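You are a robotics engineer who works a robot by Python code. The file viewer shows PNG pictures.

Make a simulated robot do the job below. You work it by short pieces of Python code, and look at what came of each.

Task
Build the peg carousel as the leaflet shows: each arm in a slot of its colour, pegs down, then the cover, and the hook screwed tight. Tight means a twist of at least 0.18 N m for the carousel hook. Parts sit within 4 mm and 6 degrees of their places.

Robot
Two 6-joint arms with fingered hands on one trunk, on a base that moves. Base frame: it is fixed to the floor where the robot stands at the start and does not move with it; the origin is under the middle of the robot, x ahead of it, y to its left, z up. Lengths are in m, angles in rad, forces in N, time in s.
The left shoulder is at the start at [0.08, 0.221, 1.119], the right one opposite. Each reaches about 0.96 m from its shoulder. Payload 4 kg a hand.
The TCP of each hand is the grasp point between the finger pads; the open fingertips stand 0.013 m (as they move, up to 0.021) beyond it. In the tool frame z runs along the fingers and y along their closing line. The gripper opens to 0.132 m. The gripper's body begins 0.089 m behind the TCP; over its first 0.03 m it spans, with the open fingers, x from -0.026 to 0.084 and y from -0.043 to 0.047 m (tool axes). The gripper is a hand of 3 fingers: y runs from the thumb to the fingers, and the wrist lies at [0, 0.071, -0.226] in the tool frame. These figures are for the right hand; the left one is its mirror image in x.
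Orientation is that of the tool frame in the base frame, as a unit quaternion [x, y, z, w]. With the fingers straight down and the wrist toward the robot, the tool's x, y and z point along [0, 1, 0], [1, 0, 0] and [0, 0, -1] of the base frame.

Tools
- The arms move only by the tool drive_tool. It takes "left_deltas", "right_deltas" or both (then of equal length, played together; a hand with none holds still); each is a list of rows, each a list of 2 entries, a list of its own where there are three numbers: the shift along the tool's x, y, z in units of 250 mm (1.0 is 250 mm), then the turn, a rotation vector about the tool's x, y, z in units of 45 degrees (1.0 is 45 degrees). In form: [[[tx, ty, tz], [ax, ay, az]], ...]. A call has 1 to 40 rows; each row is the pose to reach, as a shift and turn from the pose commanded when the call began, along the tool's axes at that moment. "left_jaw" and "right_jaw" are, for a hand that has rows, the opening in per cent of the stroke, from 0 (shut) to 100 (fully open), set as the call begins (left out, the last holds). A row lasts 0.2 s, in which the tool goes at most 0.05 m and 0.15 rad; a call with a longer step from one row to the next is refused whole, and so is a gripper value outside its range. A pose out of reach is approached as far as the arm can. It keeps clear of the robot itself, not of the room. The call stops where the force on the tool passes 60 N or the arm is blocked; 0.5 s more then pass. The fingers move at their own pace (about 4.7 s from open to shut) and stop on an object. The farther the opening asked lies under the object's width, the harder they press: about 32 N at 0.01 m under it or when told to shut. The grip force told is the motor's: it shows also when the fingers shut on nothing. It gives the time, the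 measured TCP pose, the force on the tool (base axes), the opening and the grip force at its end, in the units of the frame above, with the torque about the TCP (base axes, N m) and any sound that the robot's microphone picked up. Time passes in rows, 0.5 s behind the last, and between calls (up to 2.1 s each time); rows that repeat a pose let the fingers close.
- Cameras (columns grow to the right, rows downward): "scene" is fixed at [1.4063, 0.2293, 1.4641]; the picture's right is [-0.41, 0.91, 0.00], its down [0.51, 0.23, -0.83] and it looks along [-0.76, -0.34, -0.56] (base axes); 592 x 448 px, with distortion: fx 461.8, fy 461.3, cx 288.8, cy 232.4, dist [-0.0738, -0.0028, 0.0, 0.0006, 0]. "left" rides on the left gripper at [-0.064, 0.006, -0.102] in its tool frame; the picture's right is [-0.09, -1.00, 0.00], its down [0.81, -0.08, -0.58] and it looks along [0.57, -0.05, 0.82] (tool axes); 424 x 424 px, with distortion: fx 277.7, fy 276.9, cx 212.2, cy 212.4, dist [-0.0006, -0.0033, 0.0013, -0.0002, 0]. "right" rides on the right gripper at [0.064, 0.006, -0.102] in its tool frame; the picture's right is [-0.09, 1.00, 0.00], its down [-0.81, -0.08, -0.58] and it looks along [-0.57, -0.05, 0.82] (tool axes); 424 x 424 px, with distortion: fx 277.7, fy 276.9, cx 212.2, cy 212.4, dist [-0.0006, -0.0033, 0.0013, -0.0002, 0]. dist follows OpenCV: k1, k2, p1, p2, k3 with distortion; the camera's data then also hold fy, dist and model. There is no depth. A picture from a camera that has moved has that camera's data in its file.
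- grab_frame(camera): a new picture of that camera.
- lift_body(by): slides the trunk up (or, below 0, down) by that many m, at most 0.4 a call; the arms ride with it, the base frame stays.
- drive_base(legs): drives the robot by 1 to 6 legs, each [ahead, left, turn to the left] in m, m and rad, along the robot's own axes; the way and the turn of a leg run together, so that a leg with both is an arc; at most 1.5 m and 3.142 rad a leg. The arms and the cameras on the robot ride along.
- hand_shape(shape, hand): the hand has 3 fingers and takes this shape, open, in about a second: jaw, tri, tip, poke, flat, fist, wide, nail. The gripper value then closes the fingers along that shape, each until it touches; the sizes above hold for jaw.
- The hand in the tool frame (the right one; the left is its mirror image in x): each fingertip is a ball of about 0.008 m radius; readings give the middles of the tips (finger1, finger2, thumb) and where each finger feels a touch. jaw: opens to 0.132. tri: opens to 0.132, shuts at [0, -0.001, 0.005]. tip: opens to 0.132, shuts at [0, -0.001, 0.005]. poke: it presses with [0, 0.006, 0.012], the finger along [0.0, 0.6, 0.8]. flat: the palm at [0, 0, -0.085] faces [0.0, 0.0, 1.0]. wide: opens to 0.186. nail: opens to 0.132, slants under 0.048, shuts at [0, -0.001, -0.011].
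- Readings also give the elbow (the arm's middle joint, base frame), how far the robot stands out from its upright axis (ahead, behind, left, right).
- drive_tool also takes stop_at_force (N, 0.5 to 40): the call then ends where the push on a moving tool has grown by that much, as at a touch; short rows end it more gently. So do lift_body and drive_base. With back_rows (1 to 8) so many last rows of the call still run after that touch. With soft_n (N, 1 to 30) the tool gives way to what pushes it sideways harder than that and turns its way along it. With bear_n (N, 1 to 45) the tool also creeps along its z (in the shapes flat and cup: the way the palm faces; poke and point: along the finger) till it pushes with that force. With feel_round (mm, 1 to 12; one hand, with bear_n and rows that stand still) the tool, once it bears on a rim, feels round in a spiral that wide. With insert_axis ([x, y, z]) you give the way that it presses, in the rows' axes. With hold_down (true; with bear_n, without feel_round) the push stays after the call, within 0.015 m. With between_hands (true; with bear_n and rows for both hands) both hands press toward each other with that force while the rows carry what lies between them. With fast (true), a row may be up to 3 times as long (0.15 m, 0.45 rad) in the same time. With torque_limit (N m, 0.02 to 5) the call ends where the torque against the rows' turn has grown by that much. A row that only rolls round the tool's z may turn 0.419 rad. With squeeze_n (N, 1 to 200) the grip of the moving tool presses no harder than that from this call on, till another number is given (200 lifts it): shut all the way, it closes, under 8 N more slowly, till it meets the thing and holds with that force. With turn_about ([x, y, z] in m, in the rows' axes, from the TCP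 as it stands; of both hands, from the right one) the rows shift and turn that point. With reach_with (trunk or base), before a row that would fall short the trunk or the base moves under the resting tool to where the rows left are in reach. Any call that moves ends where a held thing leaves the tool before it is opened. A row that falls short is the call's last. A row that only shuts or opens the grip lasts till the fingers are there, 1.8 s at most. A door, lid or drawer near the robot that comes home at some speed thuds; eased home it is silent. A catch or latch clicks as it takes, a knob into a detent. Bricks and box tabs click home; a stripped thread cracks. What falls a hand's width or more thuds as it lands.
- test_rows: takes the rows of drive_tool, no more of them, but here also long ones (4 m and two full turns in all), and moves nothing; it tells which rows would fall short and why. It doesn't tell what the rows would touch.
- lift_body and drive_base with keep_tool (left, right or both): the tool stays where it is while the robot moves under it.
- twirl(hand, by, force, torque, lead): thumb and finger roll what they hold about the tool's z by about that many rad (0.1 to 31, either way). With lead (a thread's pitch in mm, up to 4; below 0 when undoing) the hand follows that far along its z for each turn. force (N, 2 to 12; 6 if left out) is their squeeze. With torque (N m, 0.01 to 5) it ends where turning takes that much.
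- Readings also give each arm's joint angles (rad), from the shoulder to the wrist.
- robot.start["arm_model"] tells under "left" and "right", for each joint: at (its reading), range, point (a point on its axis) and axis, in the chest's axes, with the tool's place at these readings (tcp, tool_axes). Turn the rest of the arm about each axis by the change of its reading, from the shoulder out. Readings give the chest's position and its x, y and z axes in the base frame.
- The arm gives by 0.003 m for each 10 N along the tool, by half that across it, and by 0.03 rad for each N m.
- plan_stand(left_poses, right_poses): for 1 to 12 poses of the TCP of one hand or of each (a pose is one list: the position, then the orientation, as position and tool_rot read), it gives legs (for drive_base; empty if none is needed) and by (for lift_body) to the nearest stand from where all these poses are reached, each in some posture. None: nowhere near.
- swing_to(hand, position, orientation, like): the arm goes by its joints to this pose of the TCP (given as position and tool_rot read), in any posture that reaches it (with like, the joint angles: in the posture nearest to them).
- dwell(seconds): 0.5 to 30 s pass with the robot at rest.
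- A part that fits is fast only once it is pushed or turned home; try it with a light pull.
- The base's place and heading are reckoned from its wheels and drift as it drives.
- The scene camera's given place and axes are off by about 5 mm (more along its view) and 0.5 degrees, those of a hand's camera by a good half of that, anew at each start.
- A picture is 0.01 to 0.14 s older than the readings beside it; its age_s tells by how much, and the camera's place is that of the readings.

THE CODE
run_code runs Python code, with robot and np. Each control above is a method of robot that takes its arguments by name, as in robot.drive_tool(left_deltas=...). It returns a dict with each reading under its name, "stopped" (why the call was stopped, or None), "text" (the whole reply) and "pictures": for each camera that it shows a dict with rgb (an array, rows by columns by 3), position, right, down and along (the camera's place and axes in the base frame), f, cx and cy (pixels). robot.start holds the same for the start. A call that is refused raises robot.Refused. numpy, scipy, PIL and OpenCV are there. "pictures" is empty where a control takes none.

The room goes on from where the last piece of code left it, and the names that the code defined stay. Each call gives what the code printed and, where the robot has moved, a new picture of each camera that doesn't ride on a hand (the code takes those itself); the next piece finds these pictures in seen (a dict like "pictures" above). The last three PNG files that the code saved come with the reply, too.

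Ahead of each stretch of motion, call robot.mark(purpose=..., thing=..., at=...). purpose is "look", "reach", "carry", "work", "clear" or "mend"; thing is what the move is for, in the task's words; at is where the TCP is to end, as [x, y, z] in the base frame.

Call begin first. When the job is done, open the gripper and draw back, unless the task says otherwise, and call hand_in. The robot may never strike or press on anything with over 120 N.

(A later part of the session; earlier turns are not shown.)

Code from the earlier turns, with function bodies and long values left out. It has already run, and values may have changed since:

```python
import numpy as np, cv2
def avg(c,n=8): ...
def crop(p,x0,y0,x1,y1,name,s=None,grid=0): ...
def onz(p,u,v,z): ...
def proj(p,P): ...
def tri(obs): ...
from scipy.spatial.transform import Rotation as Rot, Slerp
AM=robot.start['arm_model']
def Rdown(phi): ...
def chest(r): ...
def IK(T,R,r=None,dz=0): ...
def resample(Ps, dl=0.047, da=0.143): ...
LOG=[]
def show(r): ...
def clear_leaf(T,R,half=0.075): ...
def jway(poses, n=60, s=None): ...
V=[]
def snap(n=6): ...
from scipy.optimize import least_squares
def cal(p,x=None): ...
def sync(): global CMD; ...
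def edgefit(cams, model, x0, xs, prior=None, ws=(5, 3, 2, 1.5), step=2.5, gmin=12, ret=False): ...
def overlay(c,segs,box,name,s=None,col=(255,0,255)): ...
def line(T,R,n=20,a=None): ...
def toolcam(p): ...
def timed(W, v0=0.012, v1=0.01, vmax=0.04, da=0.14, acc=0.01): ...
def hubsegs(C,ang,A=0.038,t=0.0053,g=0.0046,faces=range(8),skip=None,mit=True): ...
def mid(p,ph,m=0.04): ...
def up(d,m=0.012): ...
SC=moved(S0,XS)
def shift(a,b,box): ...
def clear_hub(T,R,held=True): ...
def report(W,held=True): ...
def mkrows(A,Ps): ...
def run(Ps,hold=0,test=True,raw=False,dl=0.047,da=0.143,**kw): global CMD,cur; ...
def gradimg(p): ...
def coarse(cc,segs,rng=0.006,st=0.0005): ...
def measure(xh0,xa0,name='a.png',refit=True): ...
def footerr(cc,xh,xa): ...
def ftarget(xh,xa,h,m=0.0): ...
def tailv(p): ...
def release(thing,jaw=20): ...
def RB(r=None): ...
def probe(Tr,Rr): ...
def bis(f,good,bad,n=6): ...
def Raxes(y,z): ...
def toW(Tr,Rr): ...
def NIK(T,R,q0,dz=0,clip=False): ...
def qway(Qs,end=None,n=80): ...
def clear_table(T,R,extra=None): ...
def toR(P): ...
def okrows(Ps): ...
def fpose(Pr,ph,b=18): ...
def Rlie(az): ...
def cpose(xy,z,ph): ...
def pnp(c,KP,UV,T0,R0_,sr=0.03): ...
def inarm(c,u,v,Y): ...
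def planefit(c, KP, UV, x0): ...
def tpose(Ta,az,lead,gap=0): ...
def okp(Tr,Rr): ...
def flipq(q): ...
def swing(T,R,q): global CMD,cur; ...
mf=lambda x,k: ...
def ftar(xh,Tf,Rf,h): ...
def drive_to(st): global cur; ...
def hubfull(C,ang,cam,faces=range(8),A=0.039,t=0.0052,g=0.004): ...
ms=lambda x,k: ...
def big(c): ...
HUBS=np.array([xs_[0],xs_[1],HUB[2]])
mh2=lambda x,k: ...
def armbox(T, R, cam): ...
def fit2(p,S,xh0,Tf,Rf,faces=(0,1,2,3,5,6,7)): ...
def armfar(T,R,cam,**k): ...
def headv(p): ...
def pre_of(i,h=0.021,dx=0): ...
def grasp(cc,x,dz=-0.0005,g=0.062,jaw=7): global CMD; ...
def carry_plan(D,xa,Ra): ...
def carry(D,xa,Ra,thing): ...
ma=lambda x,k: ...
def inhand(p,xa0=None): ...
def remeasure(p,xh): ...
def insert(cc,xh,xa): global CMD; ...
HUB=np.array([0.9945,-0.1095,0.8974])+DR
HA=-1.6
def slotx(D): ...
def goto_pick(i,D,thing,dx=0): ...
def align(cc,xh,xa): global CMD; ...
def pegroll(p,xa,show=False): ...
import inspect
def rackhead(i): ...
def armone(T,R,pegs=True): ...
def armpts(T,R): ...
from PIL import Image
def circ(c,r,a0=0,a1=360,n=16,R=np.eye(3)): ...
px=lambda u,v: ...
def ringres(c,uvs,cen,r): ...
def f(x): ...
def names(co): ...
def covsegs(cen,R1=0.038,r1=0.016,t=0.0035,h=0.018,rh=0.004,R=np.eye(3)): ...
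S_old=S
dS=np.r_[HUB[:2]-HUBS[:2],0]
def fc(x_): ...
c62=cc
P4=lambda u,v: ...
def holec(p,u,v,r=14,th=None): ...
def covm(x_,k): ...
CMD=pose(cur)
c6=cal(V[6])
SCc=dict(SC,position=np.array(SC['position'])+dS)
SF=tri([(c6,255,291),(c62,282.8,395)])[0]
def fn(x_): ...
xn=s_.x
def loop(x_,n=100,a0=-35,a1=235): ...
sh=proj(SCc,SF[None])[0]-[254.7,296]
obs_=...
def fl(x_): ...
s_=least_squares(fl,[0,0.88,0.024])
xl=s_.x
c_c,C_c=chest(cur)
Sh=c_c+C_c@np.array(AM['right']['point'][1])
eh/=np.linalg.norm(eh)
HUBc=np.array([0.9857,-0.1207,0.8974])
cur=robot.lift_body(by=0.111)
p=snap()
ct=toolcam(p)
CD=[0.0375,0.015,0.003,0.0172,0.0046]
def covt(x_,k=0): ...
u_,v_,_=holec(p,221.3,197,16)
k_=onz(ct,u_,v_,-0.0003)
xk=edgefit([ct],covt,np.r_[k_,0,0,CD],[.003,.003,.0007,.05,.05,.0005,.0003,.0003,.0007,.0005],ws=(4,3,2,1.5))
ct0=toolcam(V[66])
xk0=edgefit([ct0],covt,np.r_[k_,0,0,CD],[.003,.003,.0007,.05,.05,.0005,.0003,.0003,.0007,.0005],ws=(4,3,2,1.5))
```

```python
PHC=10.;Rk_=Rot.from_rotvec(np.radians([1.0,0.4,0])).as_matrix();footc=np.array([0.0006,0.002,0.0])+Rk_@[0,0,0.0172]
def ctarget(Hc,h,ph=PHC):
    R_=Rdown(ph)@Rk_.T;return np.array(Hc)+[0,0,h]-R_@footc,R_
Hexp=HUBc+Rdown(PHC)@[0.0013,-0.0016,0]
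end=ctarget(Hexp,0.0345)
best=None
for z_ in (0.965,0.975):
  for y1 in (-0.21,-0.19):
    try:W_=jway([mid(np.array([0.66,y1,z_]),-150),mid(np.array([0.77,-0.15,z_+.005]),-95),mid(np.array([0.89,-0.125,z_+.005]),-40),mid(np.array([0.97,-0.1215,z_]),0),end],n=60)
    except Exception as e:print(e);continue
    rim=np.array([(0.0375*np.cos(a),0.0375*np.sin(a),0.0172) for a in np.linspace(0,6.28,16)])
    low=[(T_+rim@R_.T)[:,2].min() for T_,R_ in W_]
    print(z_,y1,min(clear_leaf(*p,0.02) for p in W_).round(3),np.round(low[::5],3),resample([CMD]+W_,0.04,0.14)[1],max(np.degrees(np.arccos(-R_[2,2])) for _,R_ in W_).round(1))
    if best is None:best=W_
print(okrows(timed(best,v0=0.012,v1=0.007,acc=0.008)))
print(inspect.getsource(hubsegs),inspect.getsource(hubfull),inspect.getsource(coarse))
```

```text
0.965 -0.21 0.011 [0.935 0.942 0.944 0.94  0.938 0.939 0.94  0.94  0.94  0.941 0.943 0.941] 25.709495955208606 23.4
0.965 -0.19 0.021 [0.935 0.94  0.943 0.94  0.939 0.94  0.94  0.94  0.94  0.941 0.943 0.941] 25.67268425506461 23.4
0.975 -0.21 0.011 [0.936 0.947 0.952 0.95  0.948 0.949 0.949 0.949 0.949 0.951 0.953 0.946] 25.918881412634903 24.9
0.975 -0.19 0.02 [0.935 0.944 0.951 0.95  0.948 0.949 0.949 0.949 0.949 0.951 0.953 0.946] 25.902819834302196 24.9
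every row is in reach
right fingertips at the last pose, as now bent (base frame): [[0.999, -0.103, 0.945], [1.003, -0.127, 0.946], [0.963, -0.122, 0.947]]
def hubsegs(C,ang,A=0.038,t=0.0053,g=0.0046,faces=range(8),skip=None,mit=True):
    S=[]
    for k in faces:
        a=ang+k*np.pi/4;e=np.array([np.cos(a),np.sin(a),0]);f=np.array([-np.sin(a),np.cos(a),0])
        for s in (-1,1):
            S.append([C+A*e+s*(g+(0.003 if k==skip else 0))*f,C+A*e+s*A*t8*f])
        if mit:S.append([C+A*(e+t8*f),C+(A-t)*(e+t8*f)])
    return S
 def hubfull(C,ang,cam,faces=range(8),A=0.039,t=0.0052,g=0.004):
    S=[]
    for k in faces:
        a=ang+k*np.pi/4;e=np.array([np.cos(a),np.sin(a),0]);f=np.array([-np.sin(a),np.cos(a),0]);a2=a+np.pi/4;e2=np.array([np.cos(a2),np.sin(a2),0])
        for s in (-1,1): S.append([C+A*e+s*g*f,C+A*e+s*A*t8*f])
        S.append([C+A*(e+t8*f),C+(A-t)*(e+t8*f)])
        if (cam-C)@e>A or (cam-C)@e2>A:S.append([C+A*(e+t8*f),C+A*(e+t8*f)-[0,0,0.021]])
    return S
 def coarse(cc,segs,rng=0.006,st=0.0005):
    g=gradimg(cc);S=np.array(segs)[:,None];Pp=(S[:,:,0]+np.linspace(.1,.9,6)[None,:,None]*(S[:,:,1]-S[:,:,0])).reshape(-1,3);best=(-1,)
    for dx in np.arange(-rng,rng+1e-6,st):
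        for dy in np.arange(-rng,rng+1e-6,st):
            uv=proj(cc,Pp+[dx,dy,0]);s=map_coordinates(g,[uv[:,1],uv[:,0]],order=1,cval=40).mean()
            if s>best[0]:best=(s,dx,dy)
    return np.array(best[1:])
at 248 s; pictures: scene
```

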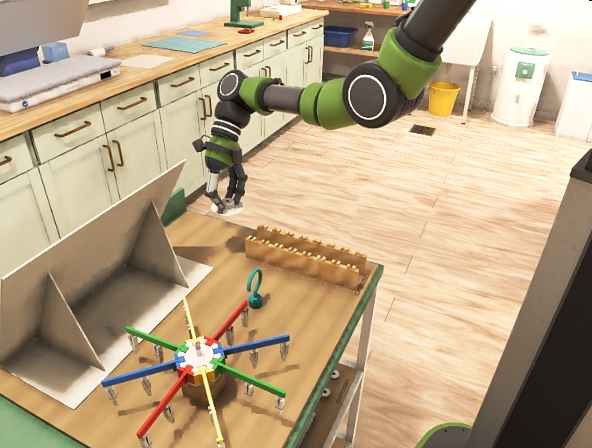

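```python
z_=0.967
W_=jway([mid(np.array([0.635,-0.19,z_]),-168),mid(np.array([0.74,-0.125,z_+.005]),-115),mid(np.array([0.88,-0.115,z_+.005]),-45),mid(np.array([0.97,-0.121,z_]),0),end],n=60)
v_=min(clear_leaf(*p,0.02) for p in W_);print(v_,np.round([(T_+rim@R_.T)[:,2].min() for T_,R_ in W_][::5],3));assert v_>0.033
run(timed(W_,v0=0.012,v1=0.007,acc=0.008),raw=True)
p=snap();cc=cal(p)
fa=(-1,0,1,2)
mhc=lambda x_,k:hubsegs(np.array([x_[0],x_[1],x_[3]]),x_[2],0.039,faces=fa)
xh=np.r_[Hexp[:2],np.radians(90+HA),0.8974]
overlay(cc,mhc(xh,0),(80,20,360,300),'a.png',s=4)
```

```text
0.03503050102146095 [0.935 0.944 0.949 0.943 0.942 0.943 0.942 0.942 0.942 0.942 0.945 0.942]
t 254.8 stop None T [ 0.9808 -0.1177  0.9492] phi 9.98 z [ 0.0176 -0.007  -0.9998] F [-0.6, 0.7, -0.5] M [0.01, 0.01, 0.01] open 0.0227 grip 6.5 q [0.417, 0.237, 0.0, 1.295, -0.574, -1.911, -1.026] chest z 1.585
    right_touch : [[0.008, 0.0141, 0.0052], [-0.0078, 0.0144, 0.0055], [-0.0002, -0.0119, 0.0041]]
    right joints allow a turn about the tool's z of : [0.175, -1.92]
view 68
at 255 s; pictures: scene, a.png
```

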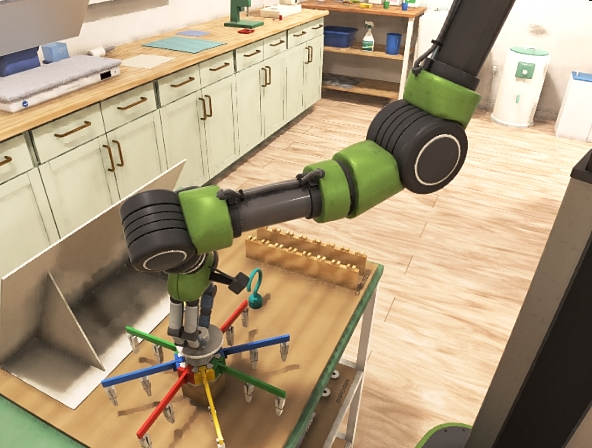

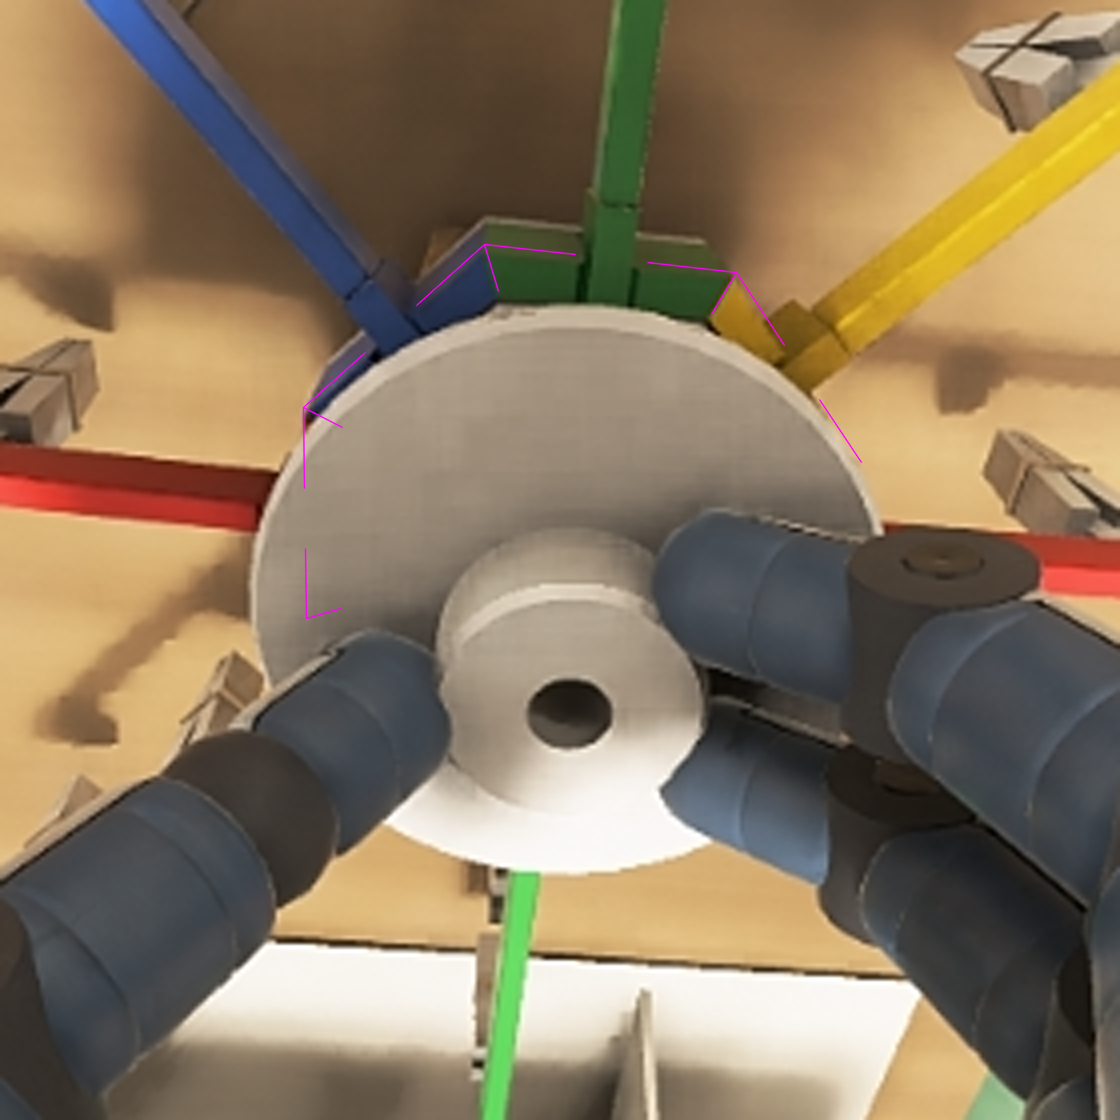

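```python
def mhc(x_,k):
    s_=hubsegs(np.array([x_[0],x_[1],x_[3]]),x_[2],0.039,faces=(-1,0,1))
    return s_[1:8]
xh=edgefit([cc],mhc,xh,[.005,.005,.02,.001],ws=(3,2,1.5));print(xh[[0,1,3]],np.degrees(xh[2]))
ct=toolcam(p);xk=edgefit([ct],covt,xk,[.003,.003,.0007,.05,.05,.0002,.0002,.0002,.0002,.0002],ws=(3,2,1.5));print(xk[:3],np.degrees(xk[3:5]),xk[5:])
Rk_=Rot.from_rotvec([xk[3],xk[4]-np.radians(0.8),0]).as_matrix();footc=xk[:3]+Rk_@[0,0,0.017]
Hc=xh[[0,1,3]];print('foot - hub',(cc['T']+cc['R']@footc-Hc)*1000)
P4=lambda u,v:(80+(u+.5)/4-.5,20+(v+.5)/4-.5)
print('red centre line',onz(cc,*P4(240,514),0.8955),onz(cc,*P4(1060,579),0.8955),'green',onz(cc,*P4(612,230),0.8965),onz(cc,*P4(523,885),0.8955))
overlay(cc,mhc(xh,0),(140,50,310,150),'a.png',s=6)
S=avg('scene',8);crop(S,160,305,240,385,'b.png',grid=10)
```

```text
fit n 45 rms px 0.3
[ 0.984  -0.1208  0.8965] 88.6615060447035
fit n 137 rms px 0.32
[ 0.0009  0.0014 -0.0003] [-0.9966  2.7298] [0.0371 0.0147 0.0028 0.0168 0.0046]
foot - hub [-2.7281  5.4069 36.6186]
red centre line [ 0.9353 -0.1195  0.8955] [ 1.0592 -0.1212  0.8955] green [ 0.9848 -0.0776  0.8965] [ 0.9817 -0.1888  0.8955]
at 255 s; pictures: a.png, b.png
```

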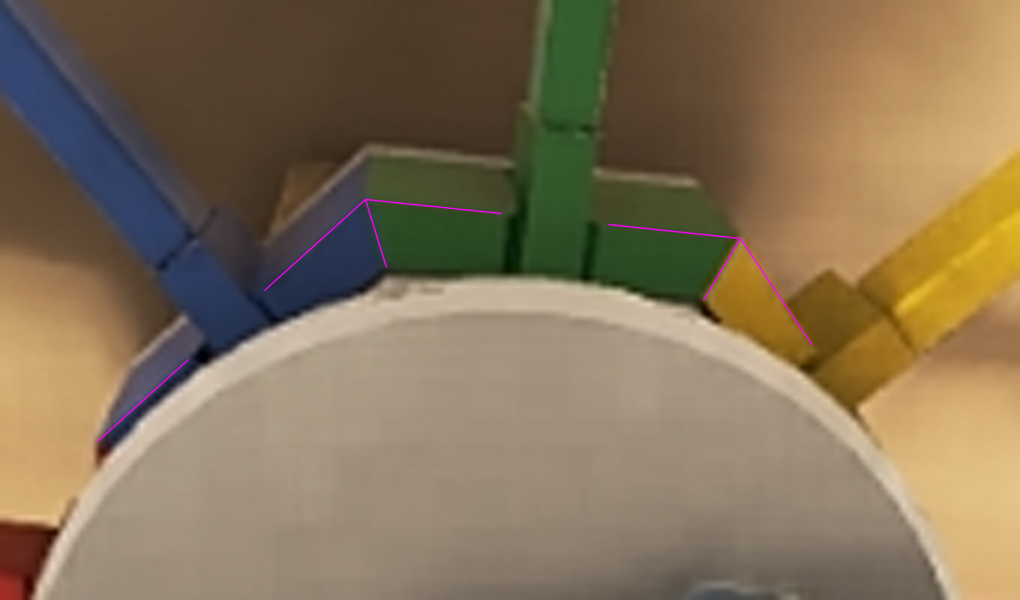

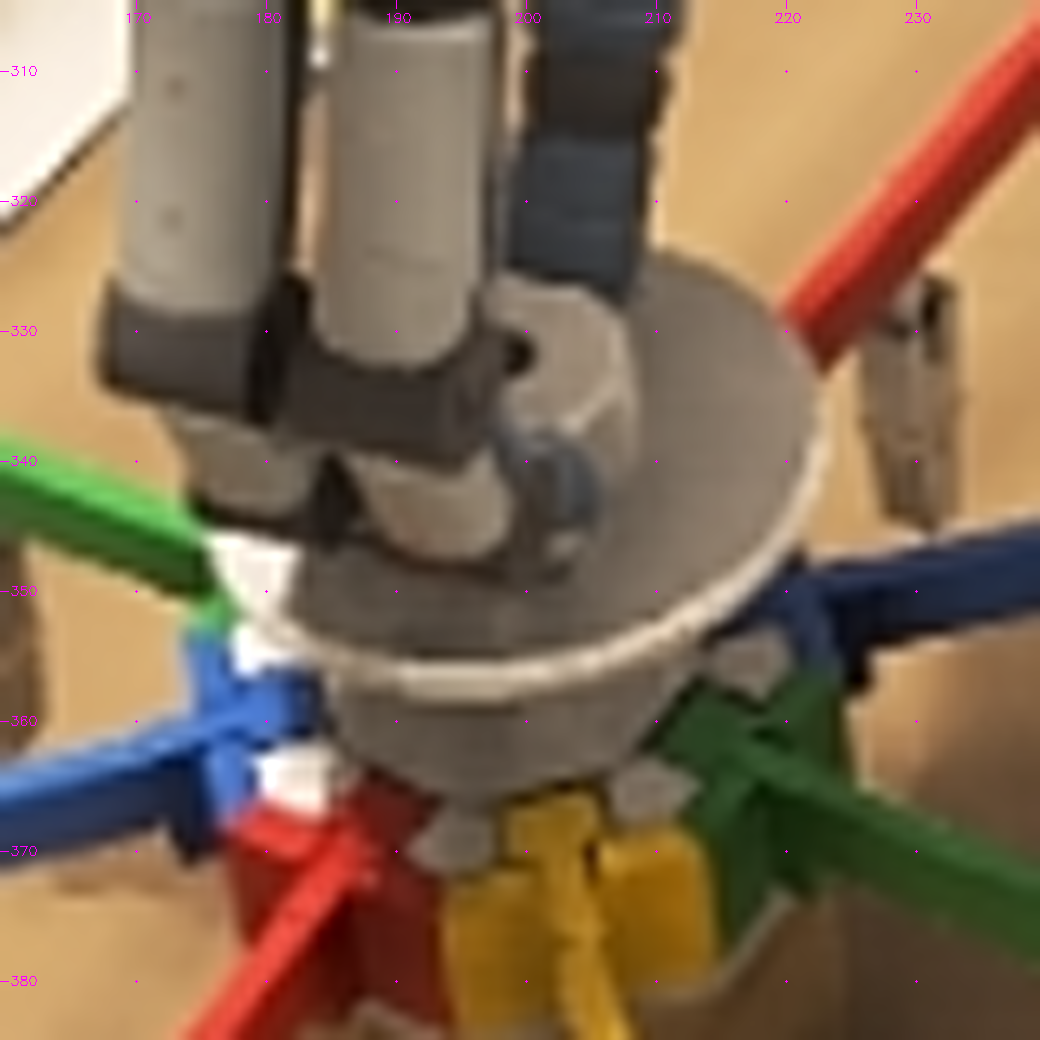

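```python
Rk_=Rot.from_rotvec([xk[3],np.radians(0.6),0]).as_matrix();footc=np.array([0.0007,0.0014,0])+Rk_@[0,0,0.017]
CMD=(cc['T'],cc['R']);e_=ctarget(Hc,0.0325)
run(line(*e_,n=2),raw=True,stop_at_force=2.5)
p=snap();cc=cal(p)
xh=edgefit([cc],mhc,xh,[.005,.005,.02,.001],ws=(4,3,2,1.5));print(xh[[0,1,3]],np.degrees(xh[2]))
Hc=xh[[0,1,3]];print('foot - hub',(cc['T']+cc['R']@footc-Hc)*1000, holec(p,222,198,16),holec(V[-2],222,198,16))
overlay(cc,mhc(xh,0),(100,30,340,260),'a.png',s=4)
```

```text
t 255.7 stop None T [ 0.9842 -0.122   0.9461] phi 10.06 z [-0.0159 -0.0128 -0.9998] F [0.1, 0.0, -0.2] M [-0.01, 0.03, -0.02] open 0.0227 grip 6.9 q [0.405, 0.272, 0.0, 1.229, -0.595, -1.909, -1.011] chest z 1.585
    right_touch : [[0.008, 0.0144, 0.005], [-0.0078, 0.014, 0.0061], [-0.0008, -0.0112, 0.0042]]
    right joints allow a turn about the tool's z of : [0.175, -1.92]
view 69
fit n 53 rms px 0.18
[ 0.9835 -0.1211  0.8971] 88.52474203467106
foot - hub [ 0.0046  0.5983 32.4925] (np.float64(222.00272253194186), np.float64(197.97020775863732), np.float64(9.633575224008686)) (np.float64(221.96816675388104), np.float64(197.94426004834168), np.float64(9.636842412272056))
at 256 s; pictures: scene, a.png
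```

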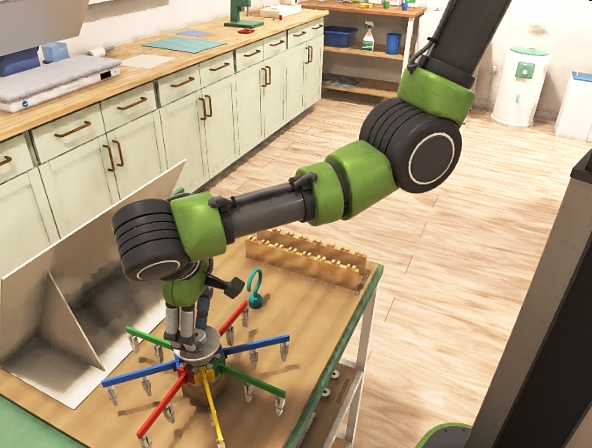

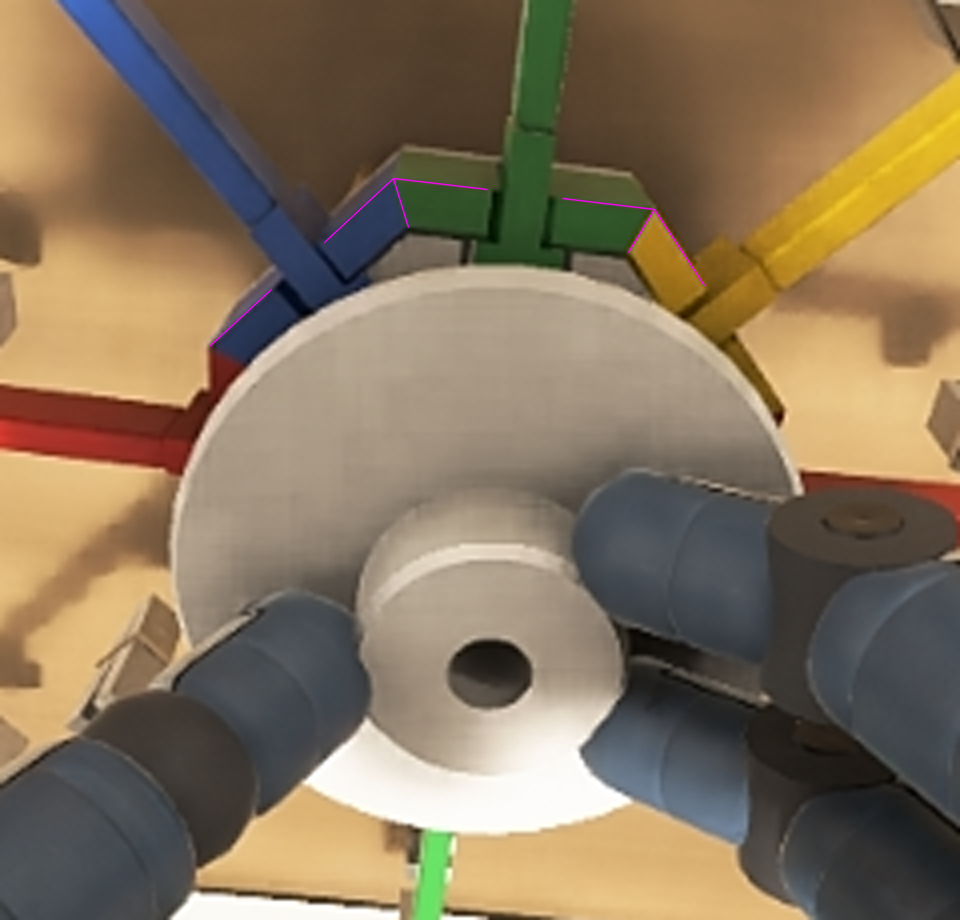

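```python
CMD=(cc['T'],cc['R'])
run([ctarget(Hc,h) for h in (0.0305,0.028,0.0255,0.022,0.0175,0.0125,0.008,0.004,0.0015,0,-0.0015,-0.003)],raw=True,stop_at_force=3)
p=snap();c2=cal(p);print('went down',cc['T'][2]-c2['T'][2],holec(p,222,198,16))
crop(p,100,30,340,260,'a.png',s=4)
S=avg('scene',8);crop(S,160,305,240,385,'b.png',grid=10)
```

```text
t 258.2 stop stopped in row 10 (right hand): the force on the tool changed by as much as was asked; the commanded pose now lies on the row's line, as far along as the tool got T [ 0.9842 -0.1233  0.9184] phi 10.06 z [-0.0129 -0.0153 -0.9998] F [-0.5, 3.2, 1.8] M [0.01, -0.01, 0.01] open 0.0231 grip 9.8 q [0.405, 0.29, 0.0, 1.121, -0.581, -1.829, -0.955] chest z 1.585
    right_touch : [[0.009, 0.0146, 0.0039], [-0.0077, 0.0137, 0.0057], [-0.001, -0.0121, 0.003]]
    right joints allow a turn about the tool's z of : [0.524, -1.92]
    stopped in row 10 (right hand) : the force on the tool changed by as much as was asked; the commanded pose now lies on the row's line, as far along as the tool got
view 70
went down 0.02851057415820346 (np.float64(221.52252849303545), np.float64(196.98643967694804), np.float64(12.7335621809246))
at 258 s; pictures: scene, a.png, b.png
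```

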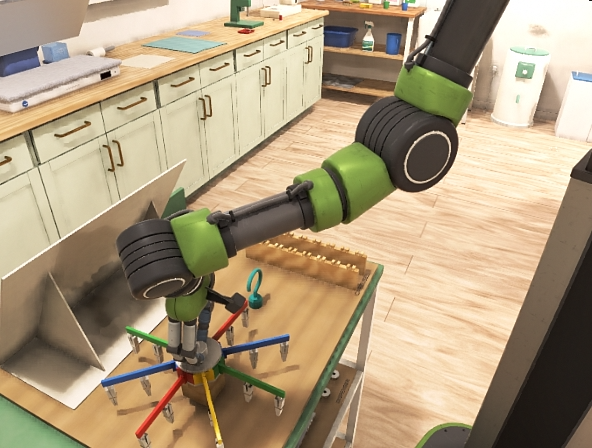

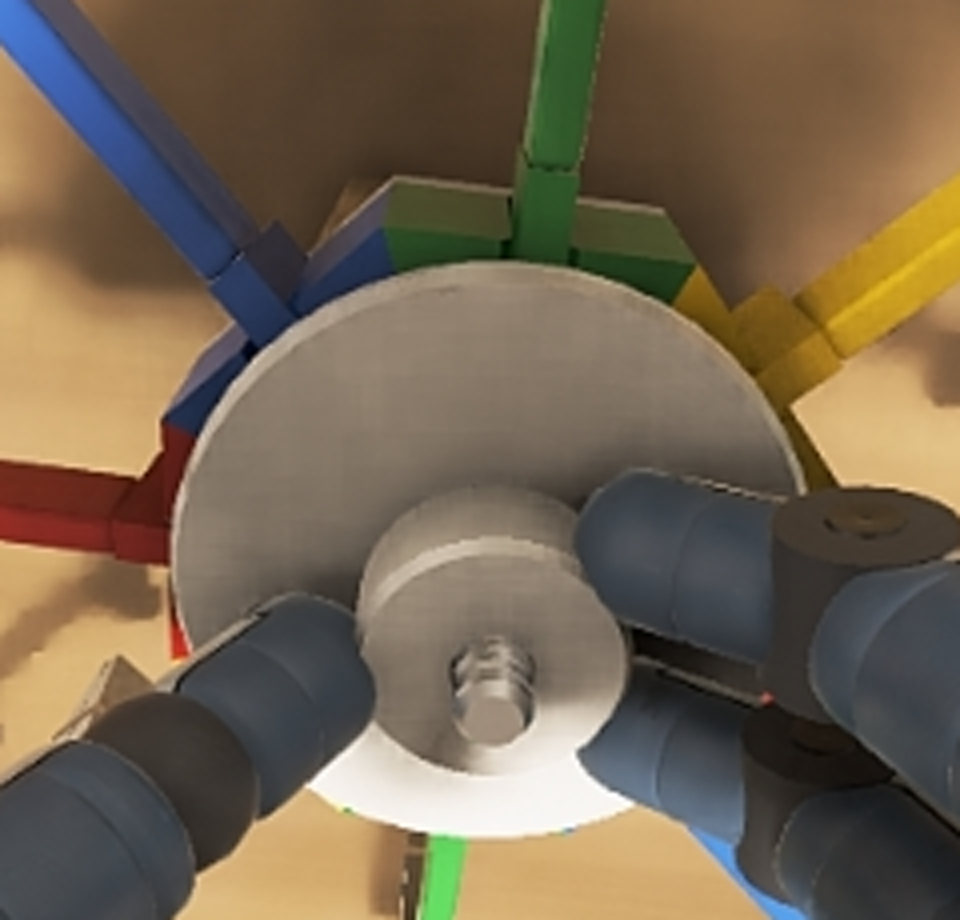

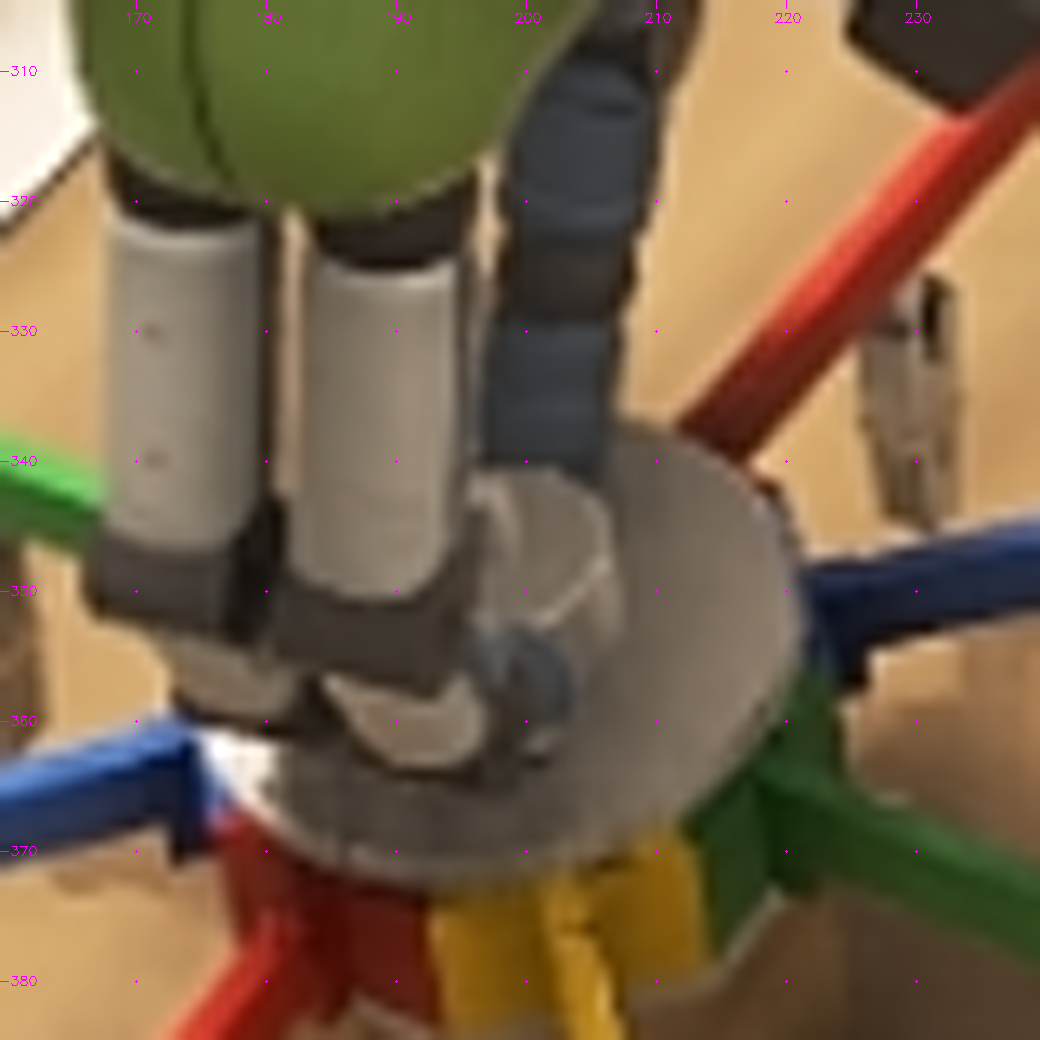

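```python
cc=c2
def mhv(x_,k):
    C_=np.array([x_[0],x_[1],x_[3]]);s_=hubsegs(C_,x_[2],0.039,t=0.003,faces=(-1,0,1))
    return s_[0:9]
xh=edgefit([cc],mhv,xh,[.005,.005,.02,.004],ws=(4,3,2,1.5));print(xh[[0,1,3]],np.degrees(xh[2]))
ct=toolcam(p);xk=edgefit([ct],lambda x_,k:covt(x_)[8:],xk,[.003,.003,.0007,.05,.05,.0002,.0002,.0002,.0002,.0002],ws=(3,2,1.5));print(xk[:3],np.degrees(xk[3:5]),xk[5:])
Hc=xh[[0,1,3]];print('foot - hub',(cc['T']+cc['R']@footc-Hc)*1000,cc['T'])
overlay(cc,mhv(xh,0),(120,50,330,200),'a.png',s=5)
```

```text
fit n 51 rms px 0.35
[ 0.9834 -0.1197  0.9084] 88.28553869939125
fit n 118 rms px 0.21
[ 0.0014  0.0018 -0.0005] [-0.765   1.1246] [0.0371 0.0147 0.0028 0.017  0.0046]
foot - hub [ 1.8191 -2.0904 -7.2941] [ 0.984  -0.1227  0.9181]
at 258 s; pictures: a.png
```

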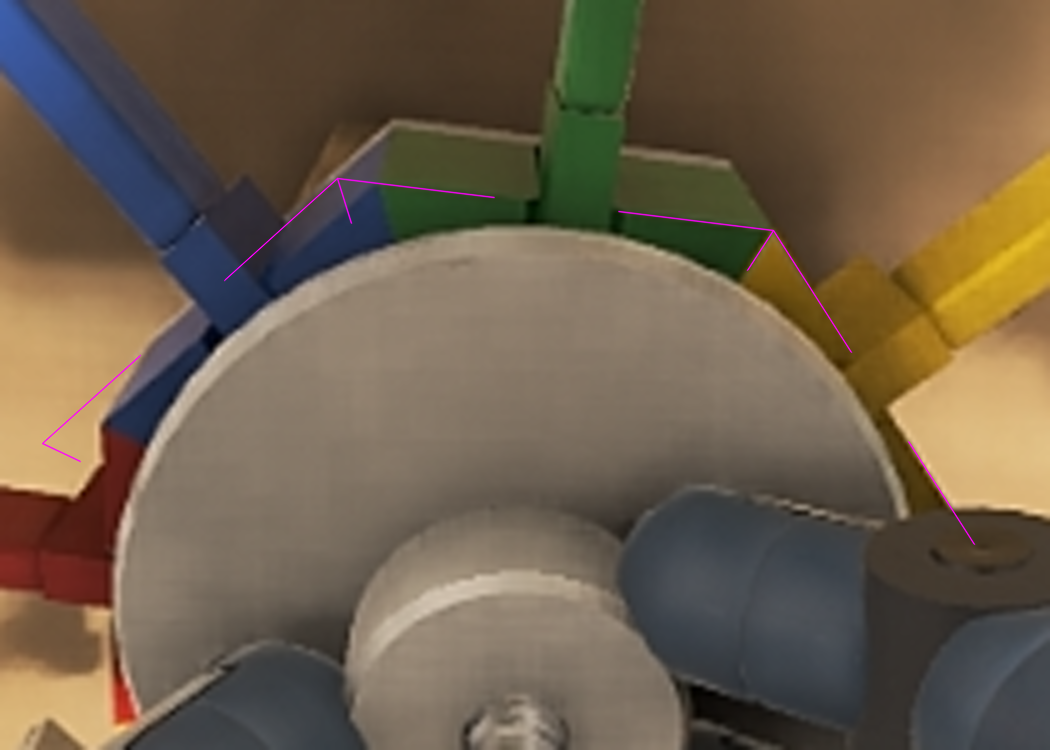

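```python
P5=lambda u,v:(120+(u+.5)/5-.5,50+(v+.5)/5-.5)
def corner(x_,k): a=x_[2]+np.radians(22.5+45*k);return np.array([x_[0],x_[1],x_[3]])+0.039/np.cos(np.pi/8)*np.array([np.cos(a),np.sin(a),0])
ob=[(0,P5(388,185)),(-1,P5(773,231)),(1,P5(104,425)),(2,P5(115,722))]
s_=least_squares(lambda x_:np.concatenate([proj(cc,corner(x_,k)[None])[0]-u for k,u in ob]),[0.985,-0.121,1.54,0.897],x_scale=[.001,.001,.02,.001]);print(s_.x,s_.fun.round(1))
xh=edgefit([cc],mhv,s_.x,[.002,.002,.02,.001],ws=(1.5,1.2));print(xh[[0,1,3]],np.degrees(xh[2]))
Hc=xh[[0,1,3]];print('foot - hub',(cc['T']+cc['R']@footc-Hc)*1000,cc['T'])
overlay(cc,mhv(xh,0),(120,50,330,200),'a.png',s=5)
```

```text
[ 0.9858 -0.1224  1.5308  0.8969] [-1.1 -0.4  0.4  0.7  0.5 -0.6  0.3  0.4]
fit n 64 rms px 0.16
[ 0.9857 -0.122   0.8977] 88.14889189633011
foot - hub [-0.3864  0.2117  3.3598] [ 0.984  -0.1227  0.9181]
at 258 s; pictures: a.png
```

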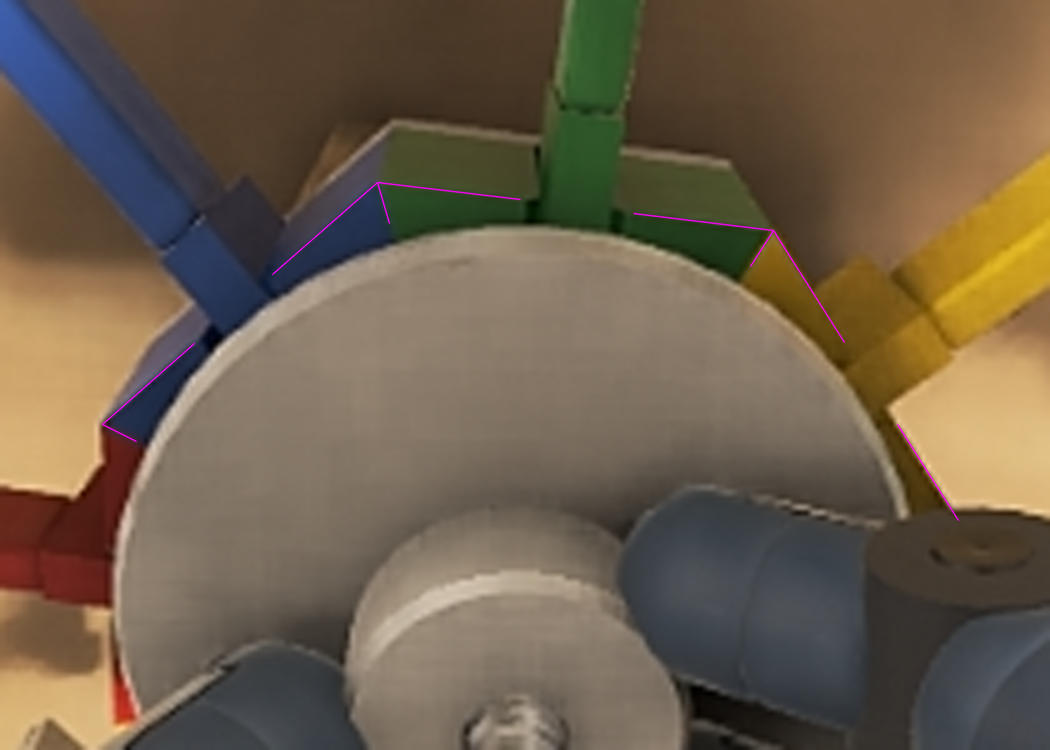

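```python
CMD=(cc['T'],cc['R'])
run([(CMD[0]+[0,dy,-h],CMD[1]) for dy,h in ((0.0005,0.001),(0.0008,0.002),(0.001,0.003),(0.001,0.004),(0.001,0.005),(0.001,0.006))],raw=True,stop_at_force=5)
p=snap();cc=cal(p)
xh=edgefit([cc],mhv,np.r_[xh[:2]+coarse(cc,mhv(xh,0),0.003,0.0003),xh[2:]],[.002,.002,.02,.002],ws=(2,1.5,1.2));print(xh[[0,1,3]],np.degrees(xh[2]))
ct=toolcam(p);xk=edgefit([ct],lambda x_,k:covt(x_)[8:],xk,[.003,.003,.0007,.05,.05,.0002,.0002,.0002,.0002,.0002],ws=(3,2,1.5));print(xk[:3],np.degrees(xk[3:5]),xk[5:])
Hc=xh[[0,1,3]];print('knob top - hub',(cc['T']+cc['R']@xk[:3]-Hc)*1000,cc['T'])
overlay(cc,mhv(xh,0),(120,50,330,260),'a.png',s=5)
```

```text
t 259.7 stop stopped in row 5 (right hand): the force on the tool changed by as much as was asked; the commanded pose now lies on the row's line, as far along as the tool got T [ 0.9842 -0.1228  0.9181] phi 9.97 z [-0.0126 -0.0181 -0.9998] F [-0.7, 2.1, 0.5] M [0.0, -0.09, 0.04] open 0.0231 grip 10.5 q [0.405, 0.288, 0.0, 1.124, -0.581, -1.829, -0.953] chest z 1.5849
    right_touch : [[0.008, 0.0149, 0.0042], [-0.0083, 0.0143, 0.0051], [-0.0014, -0.0121, 0.0025]]
    right joints allow a turn about the tool's z of : [0.524, -1.92]
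    stopped in row 5 (right hand) : the force on the tool changed by as much as was asked; the commanded pose now lies on the row's line, as far along as the tool got
view 71
fit n 66 rms px 0.16
[ 0.9857 -0.1218  0.8974] 88.18701661956382
fit n 121 rms px 0.2
[ 0.0014  0.0017 -0.0005] [-0.821   0.7062] [0.037  0.0147 0.0029 0.0171 0.0046]
knob top - hub [-0.2446  1.1946 20.9304] [ 0.984  -0.1223  0.9179]
at 260 s; pictures: scene, a.png
```

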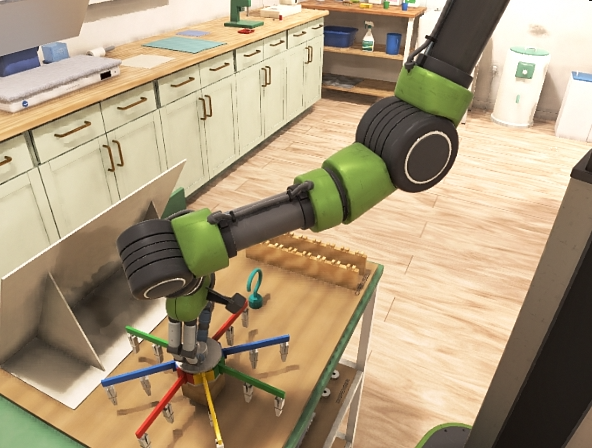

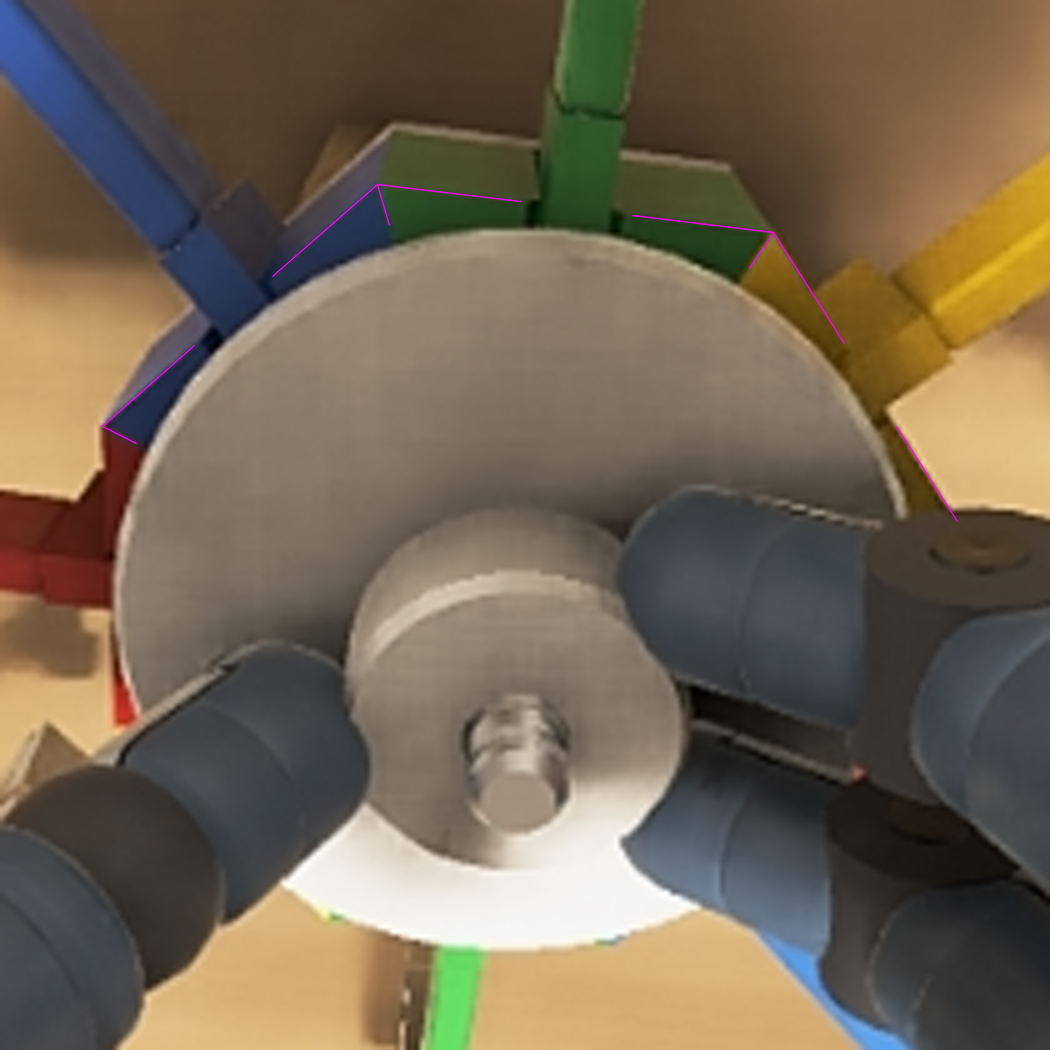

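```python
St=HUBc+[0,0,0.02];cand=[]
for i,p_ in enumerate(V[:66]):
    c_v=cal(p_);d_=St-c_v['position']
    if d_@c_v['along']>0:
        uv=proj(c_v,St[None])[0]
        if -20<uv[0]<444 and -20<uv[1]<444:print(i,uv.round(),np.linalg.norm(d_).round(3),c_v['position'])
ims=[]
for i in (0,1,2,3,24,25):
    im=V[i]['rgb'].astype(np.uint8).copy();cv2.putText(im,str(i),(3,18),0,.6,(255,0,255),2);ims.append(im)
Image.fromarray(np.vstack([np.hstack(ims[:3]),np.hstack(ims[3:])])).save('a.png')
crop(S_old,185,332,213,368,'b.png',s=28,grid=2)
print('stud top above knob',[ (z_,onz(ct,*P5(520,797),z_)[:2].round(4)) for z_ in (-0.008,-0.009,-0.01,-0.011)],xk[:3])
```

```text
24 [213. 282.] 0.26 [ 0.7917 -0.1134  1.0901]
25 [243. 371.] 0.211 [ 0.8014 -0.1215  1.0208]
26 [241. 374.] 0.21 [ 0.8007 -0.1198  1.017 ]
27 [244. 384.] 0.206 [ 0.8023 -0.1228  1.0102]
28 [250. 415.] 0.198 [ 0.8029 -0.1228  0.9927]
29 [250. 414.] 0.197 [ 0.8033 -0.1228  0.9927]
stud top above knob [(-0.008, array([0.0003, 0.0019])), (-0.009, array([0.001 , 0.0019])), (-0.01, array([0.0017, 0.0019])), (-0.011, array([0.0024, 0.0019]))] [ 0.0014  0.0017 -0.0005]
at 260 s; pictures: a.png, b.png
```

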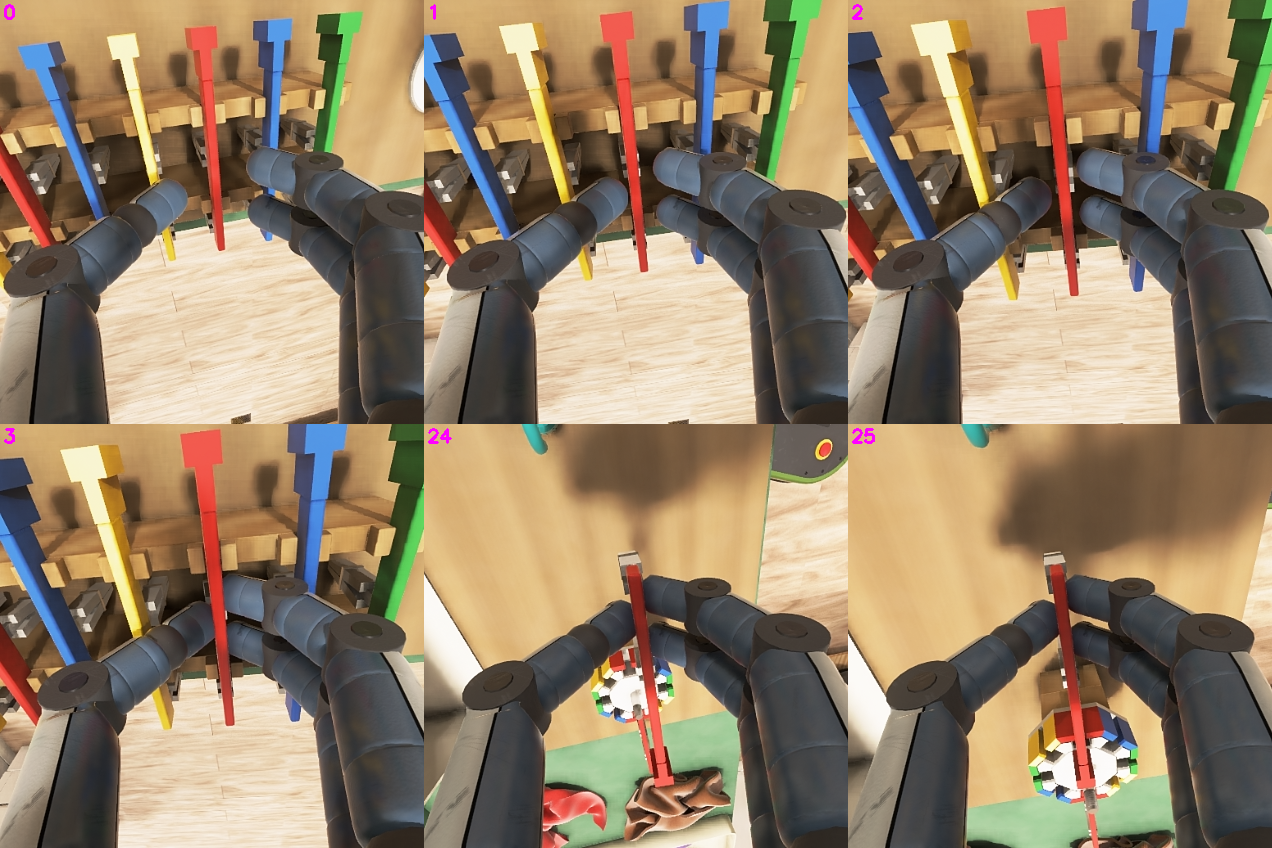

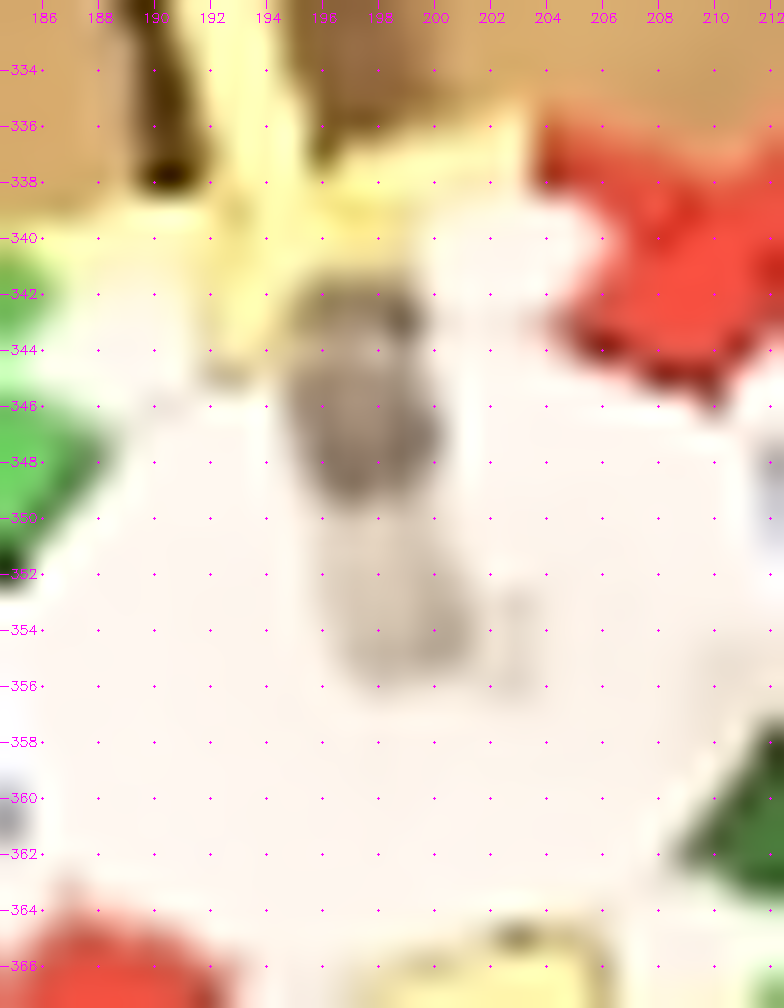

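```python
print([(h,proj(SC,(np.array(HUBS)+[0,0,h])[None])[0].round(1)) for h in (0,0.002,0.026,0.028,0.03)])
for j,i in enumerate((24,25)):
    c_v=cal(V[i]);m_=lambda x_,k:hubsegs(np.array([x_[0],x_[1],x_[3]]),x_[2],0.039,faces=(-2,-1,0,1,2) if i==24 else range(8))
    x0_=np.r_[HUBc[:2],np.radians(HA),HUBc[2]];x0_[:2]+=coarse(c_v,m_(x0_,0),0.01)
    x_=edgefit([c_v],m_,x0_,[.01,.01,.03,.003],ws=(3,2,1.5));C_=x_[[0,1,3]];print(C_)
    uv=proj(c_v,C_[None])[0].astype(int)
    overlay(c_v,{(255,0,255):m_(x_,0),(0,255,0):circ(C_+[0,0,0.028],0.003,n=8)+circ(C_,0.004,n=8)},(uv[0]-65,uv[1]-60,uv[0]+65,uv[1]+55),'ab'[j]+'.png',s=8)
```

```text
[(0, array([198.6, 354.5])), (0.002, array([198.5, 353.6])), (0.026, array([196.7, 343.3])), (0.028, array([196.6, 342.4])), (0.03, array([196.4, 341.5]))]
fit n 37 rms px 0.18
[ 0.9911 -0.1217  0.8973]
fit n 92 rms px 0.24
[ 0.989  -0.1214  0.8969]
at 260 s; pictures: a.png, b.png
```

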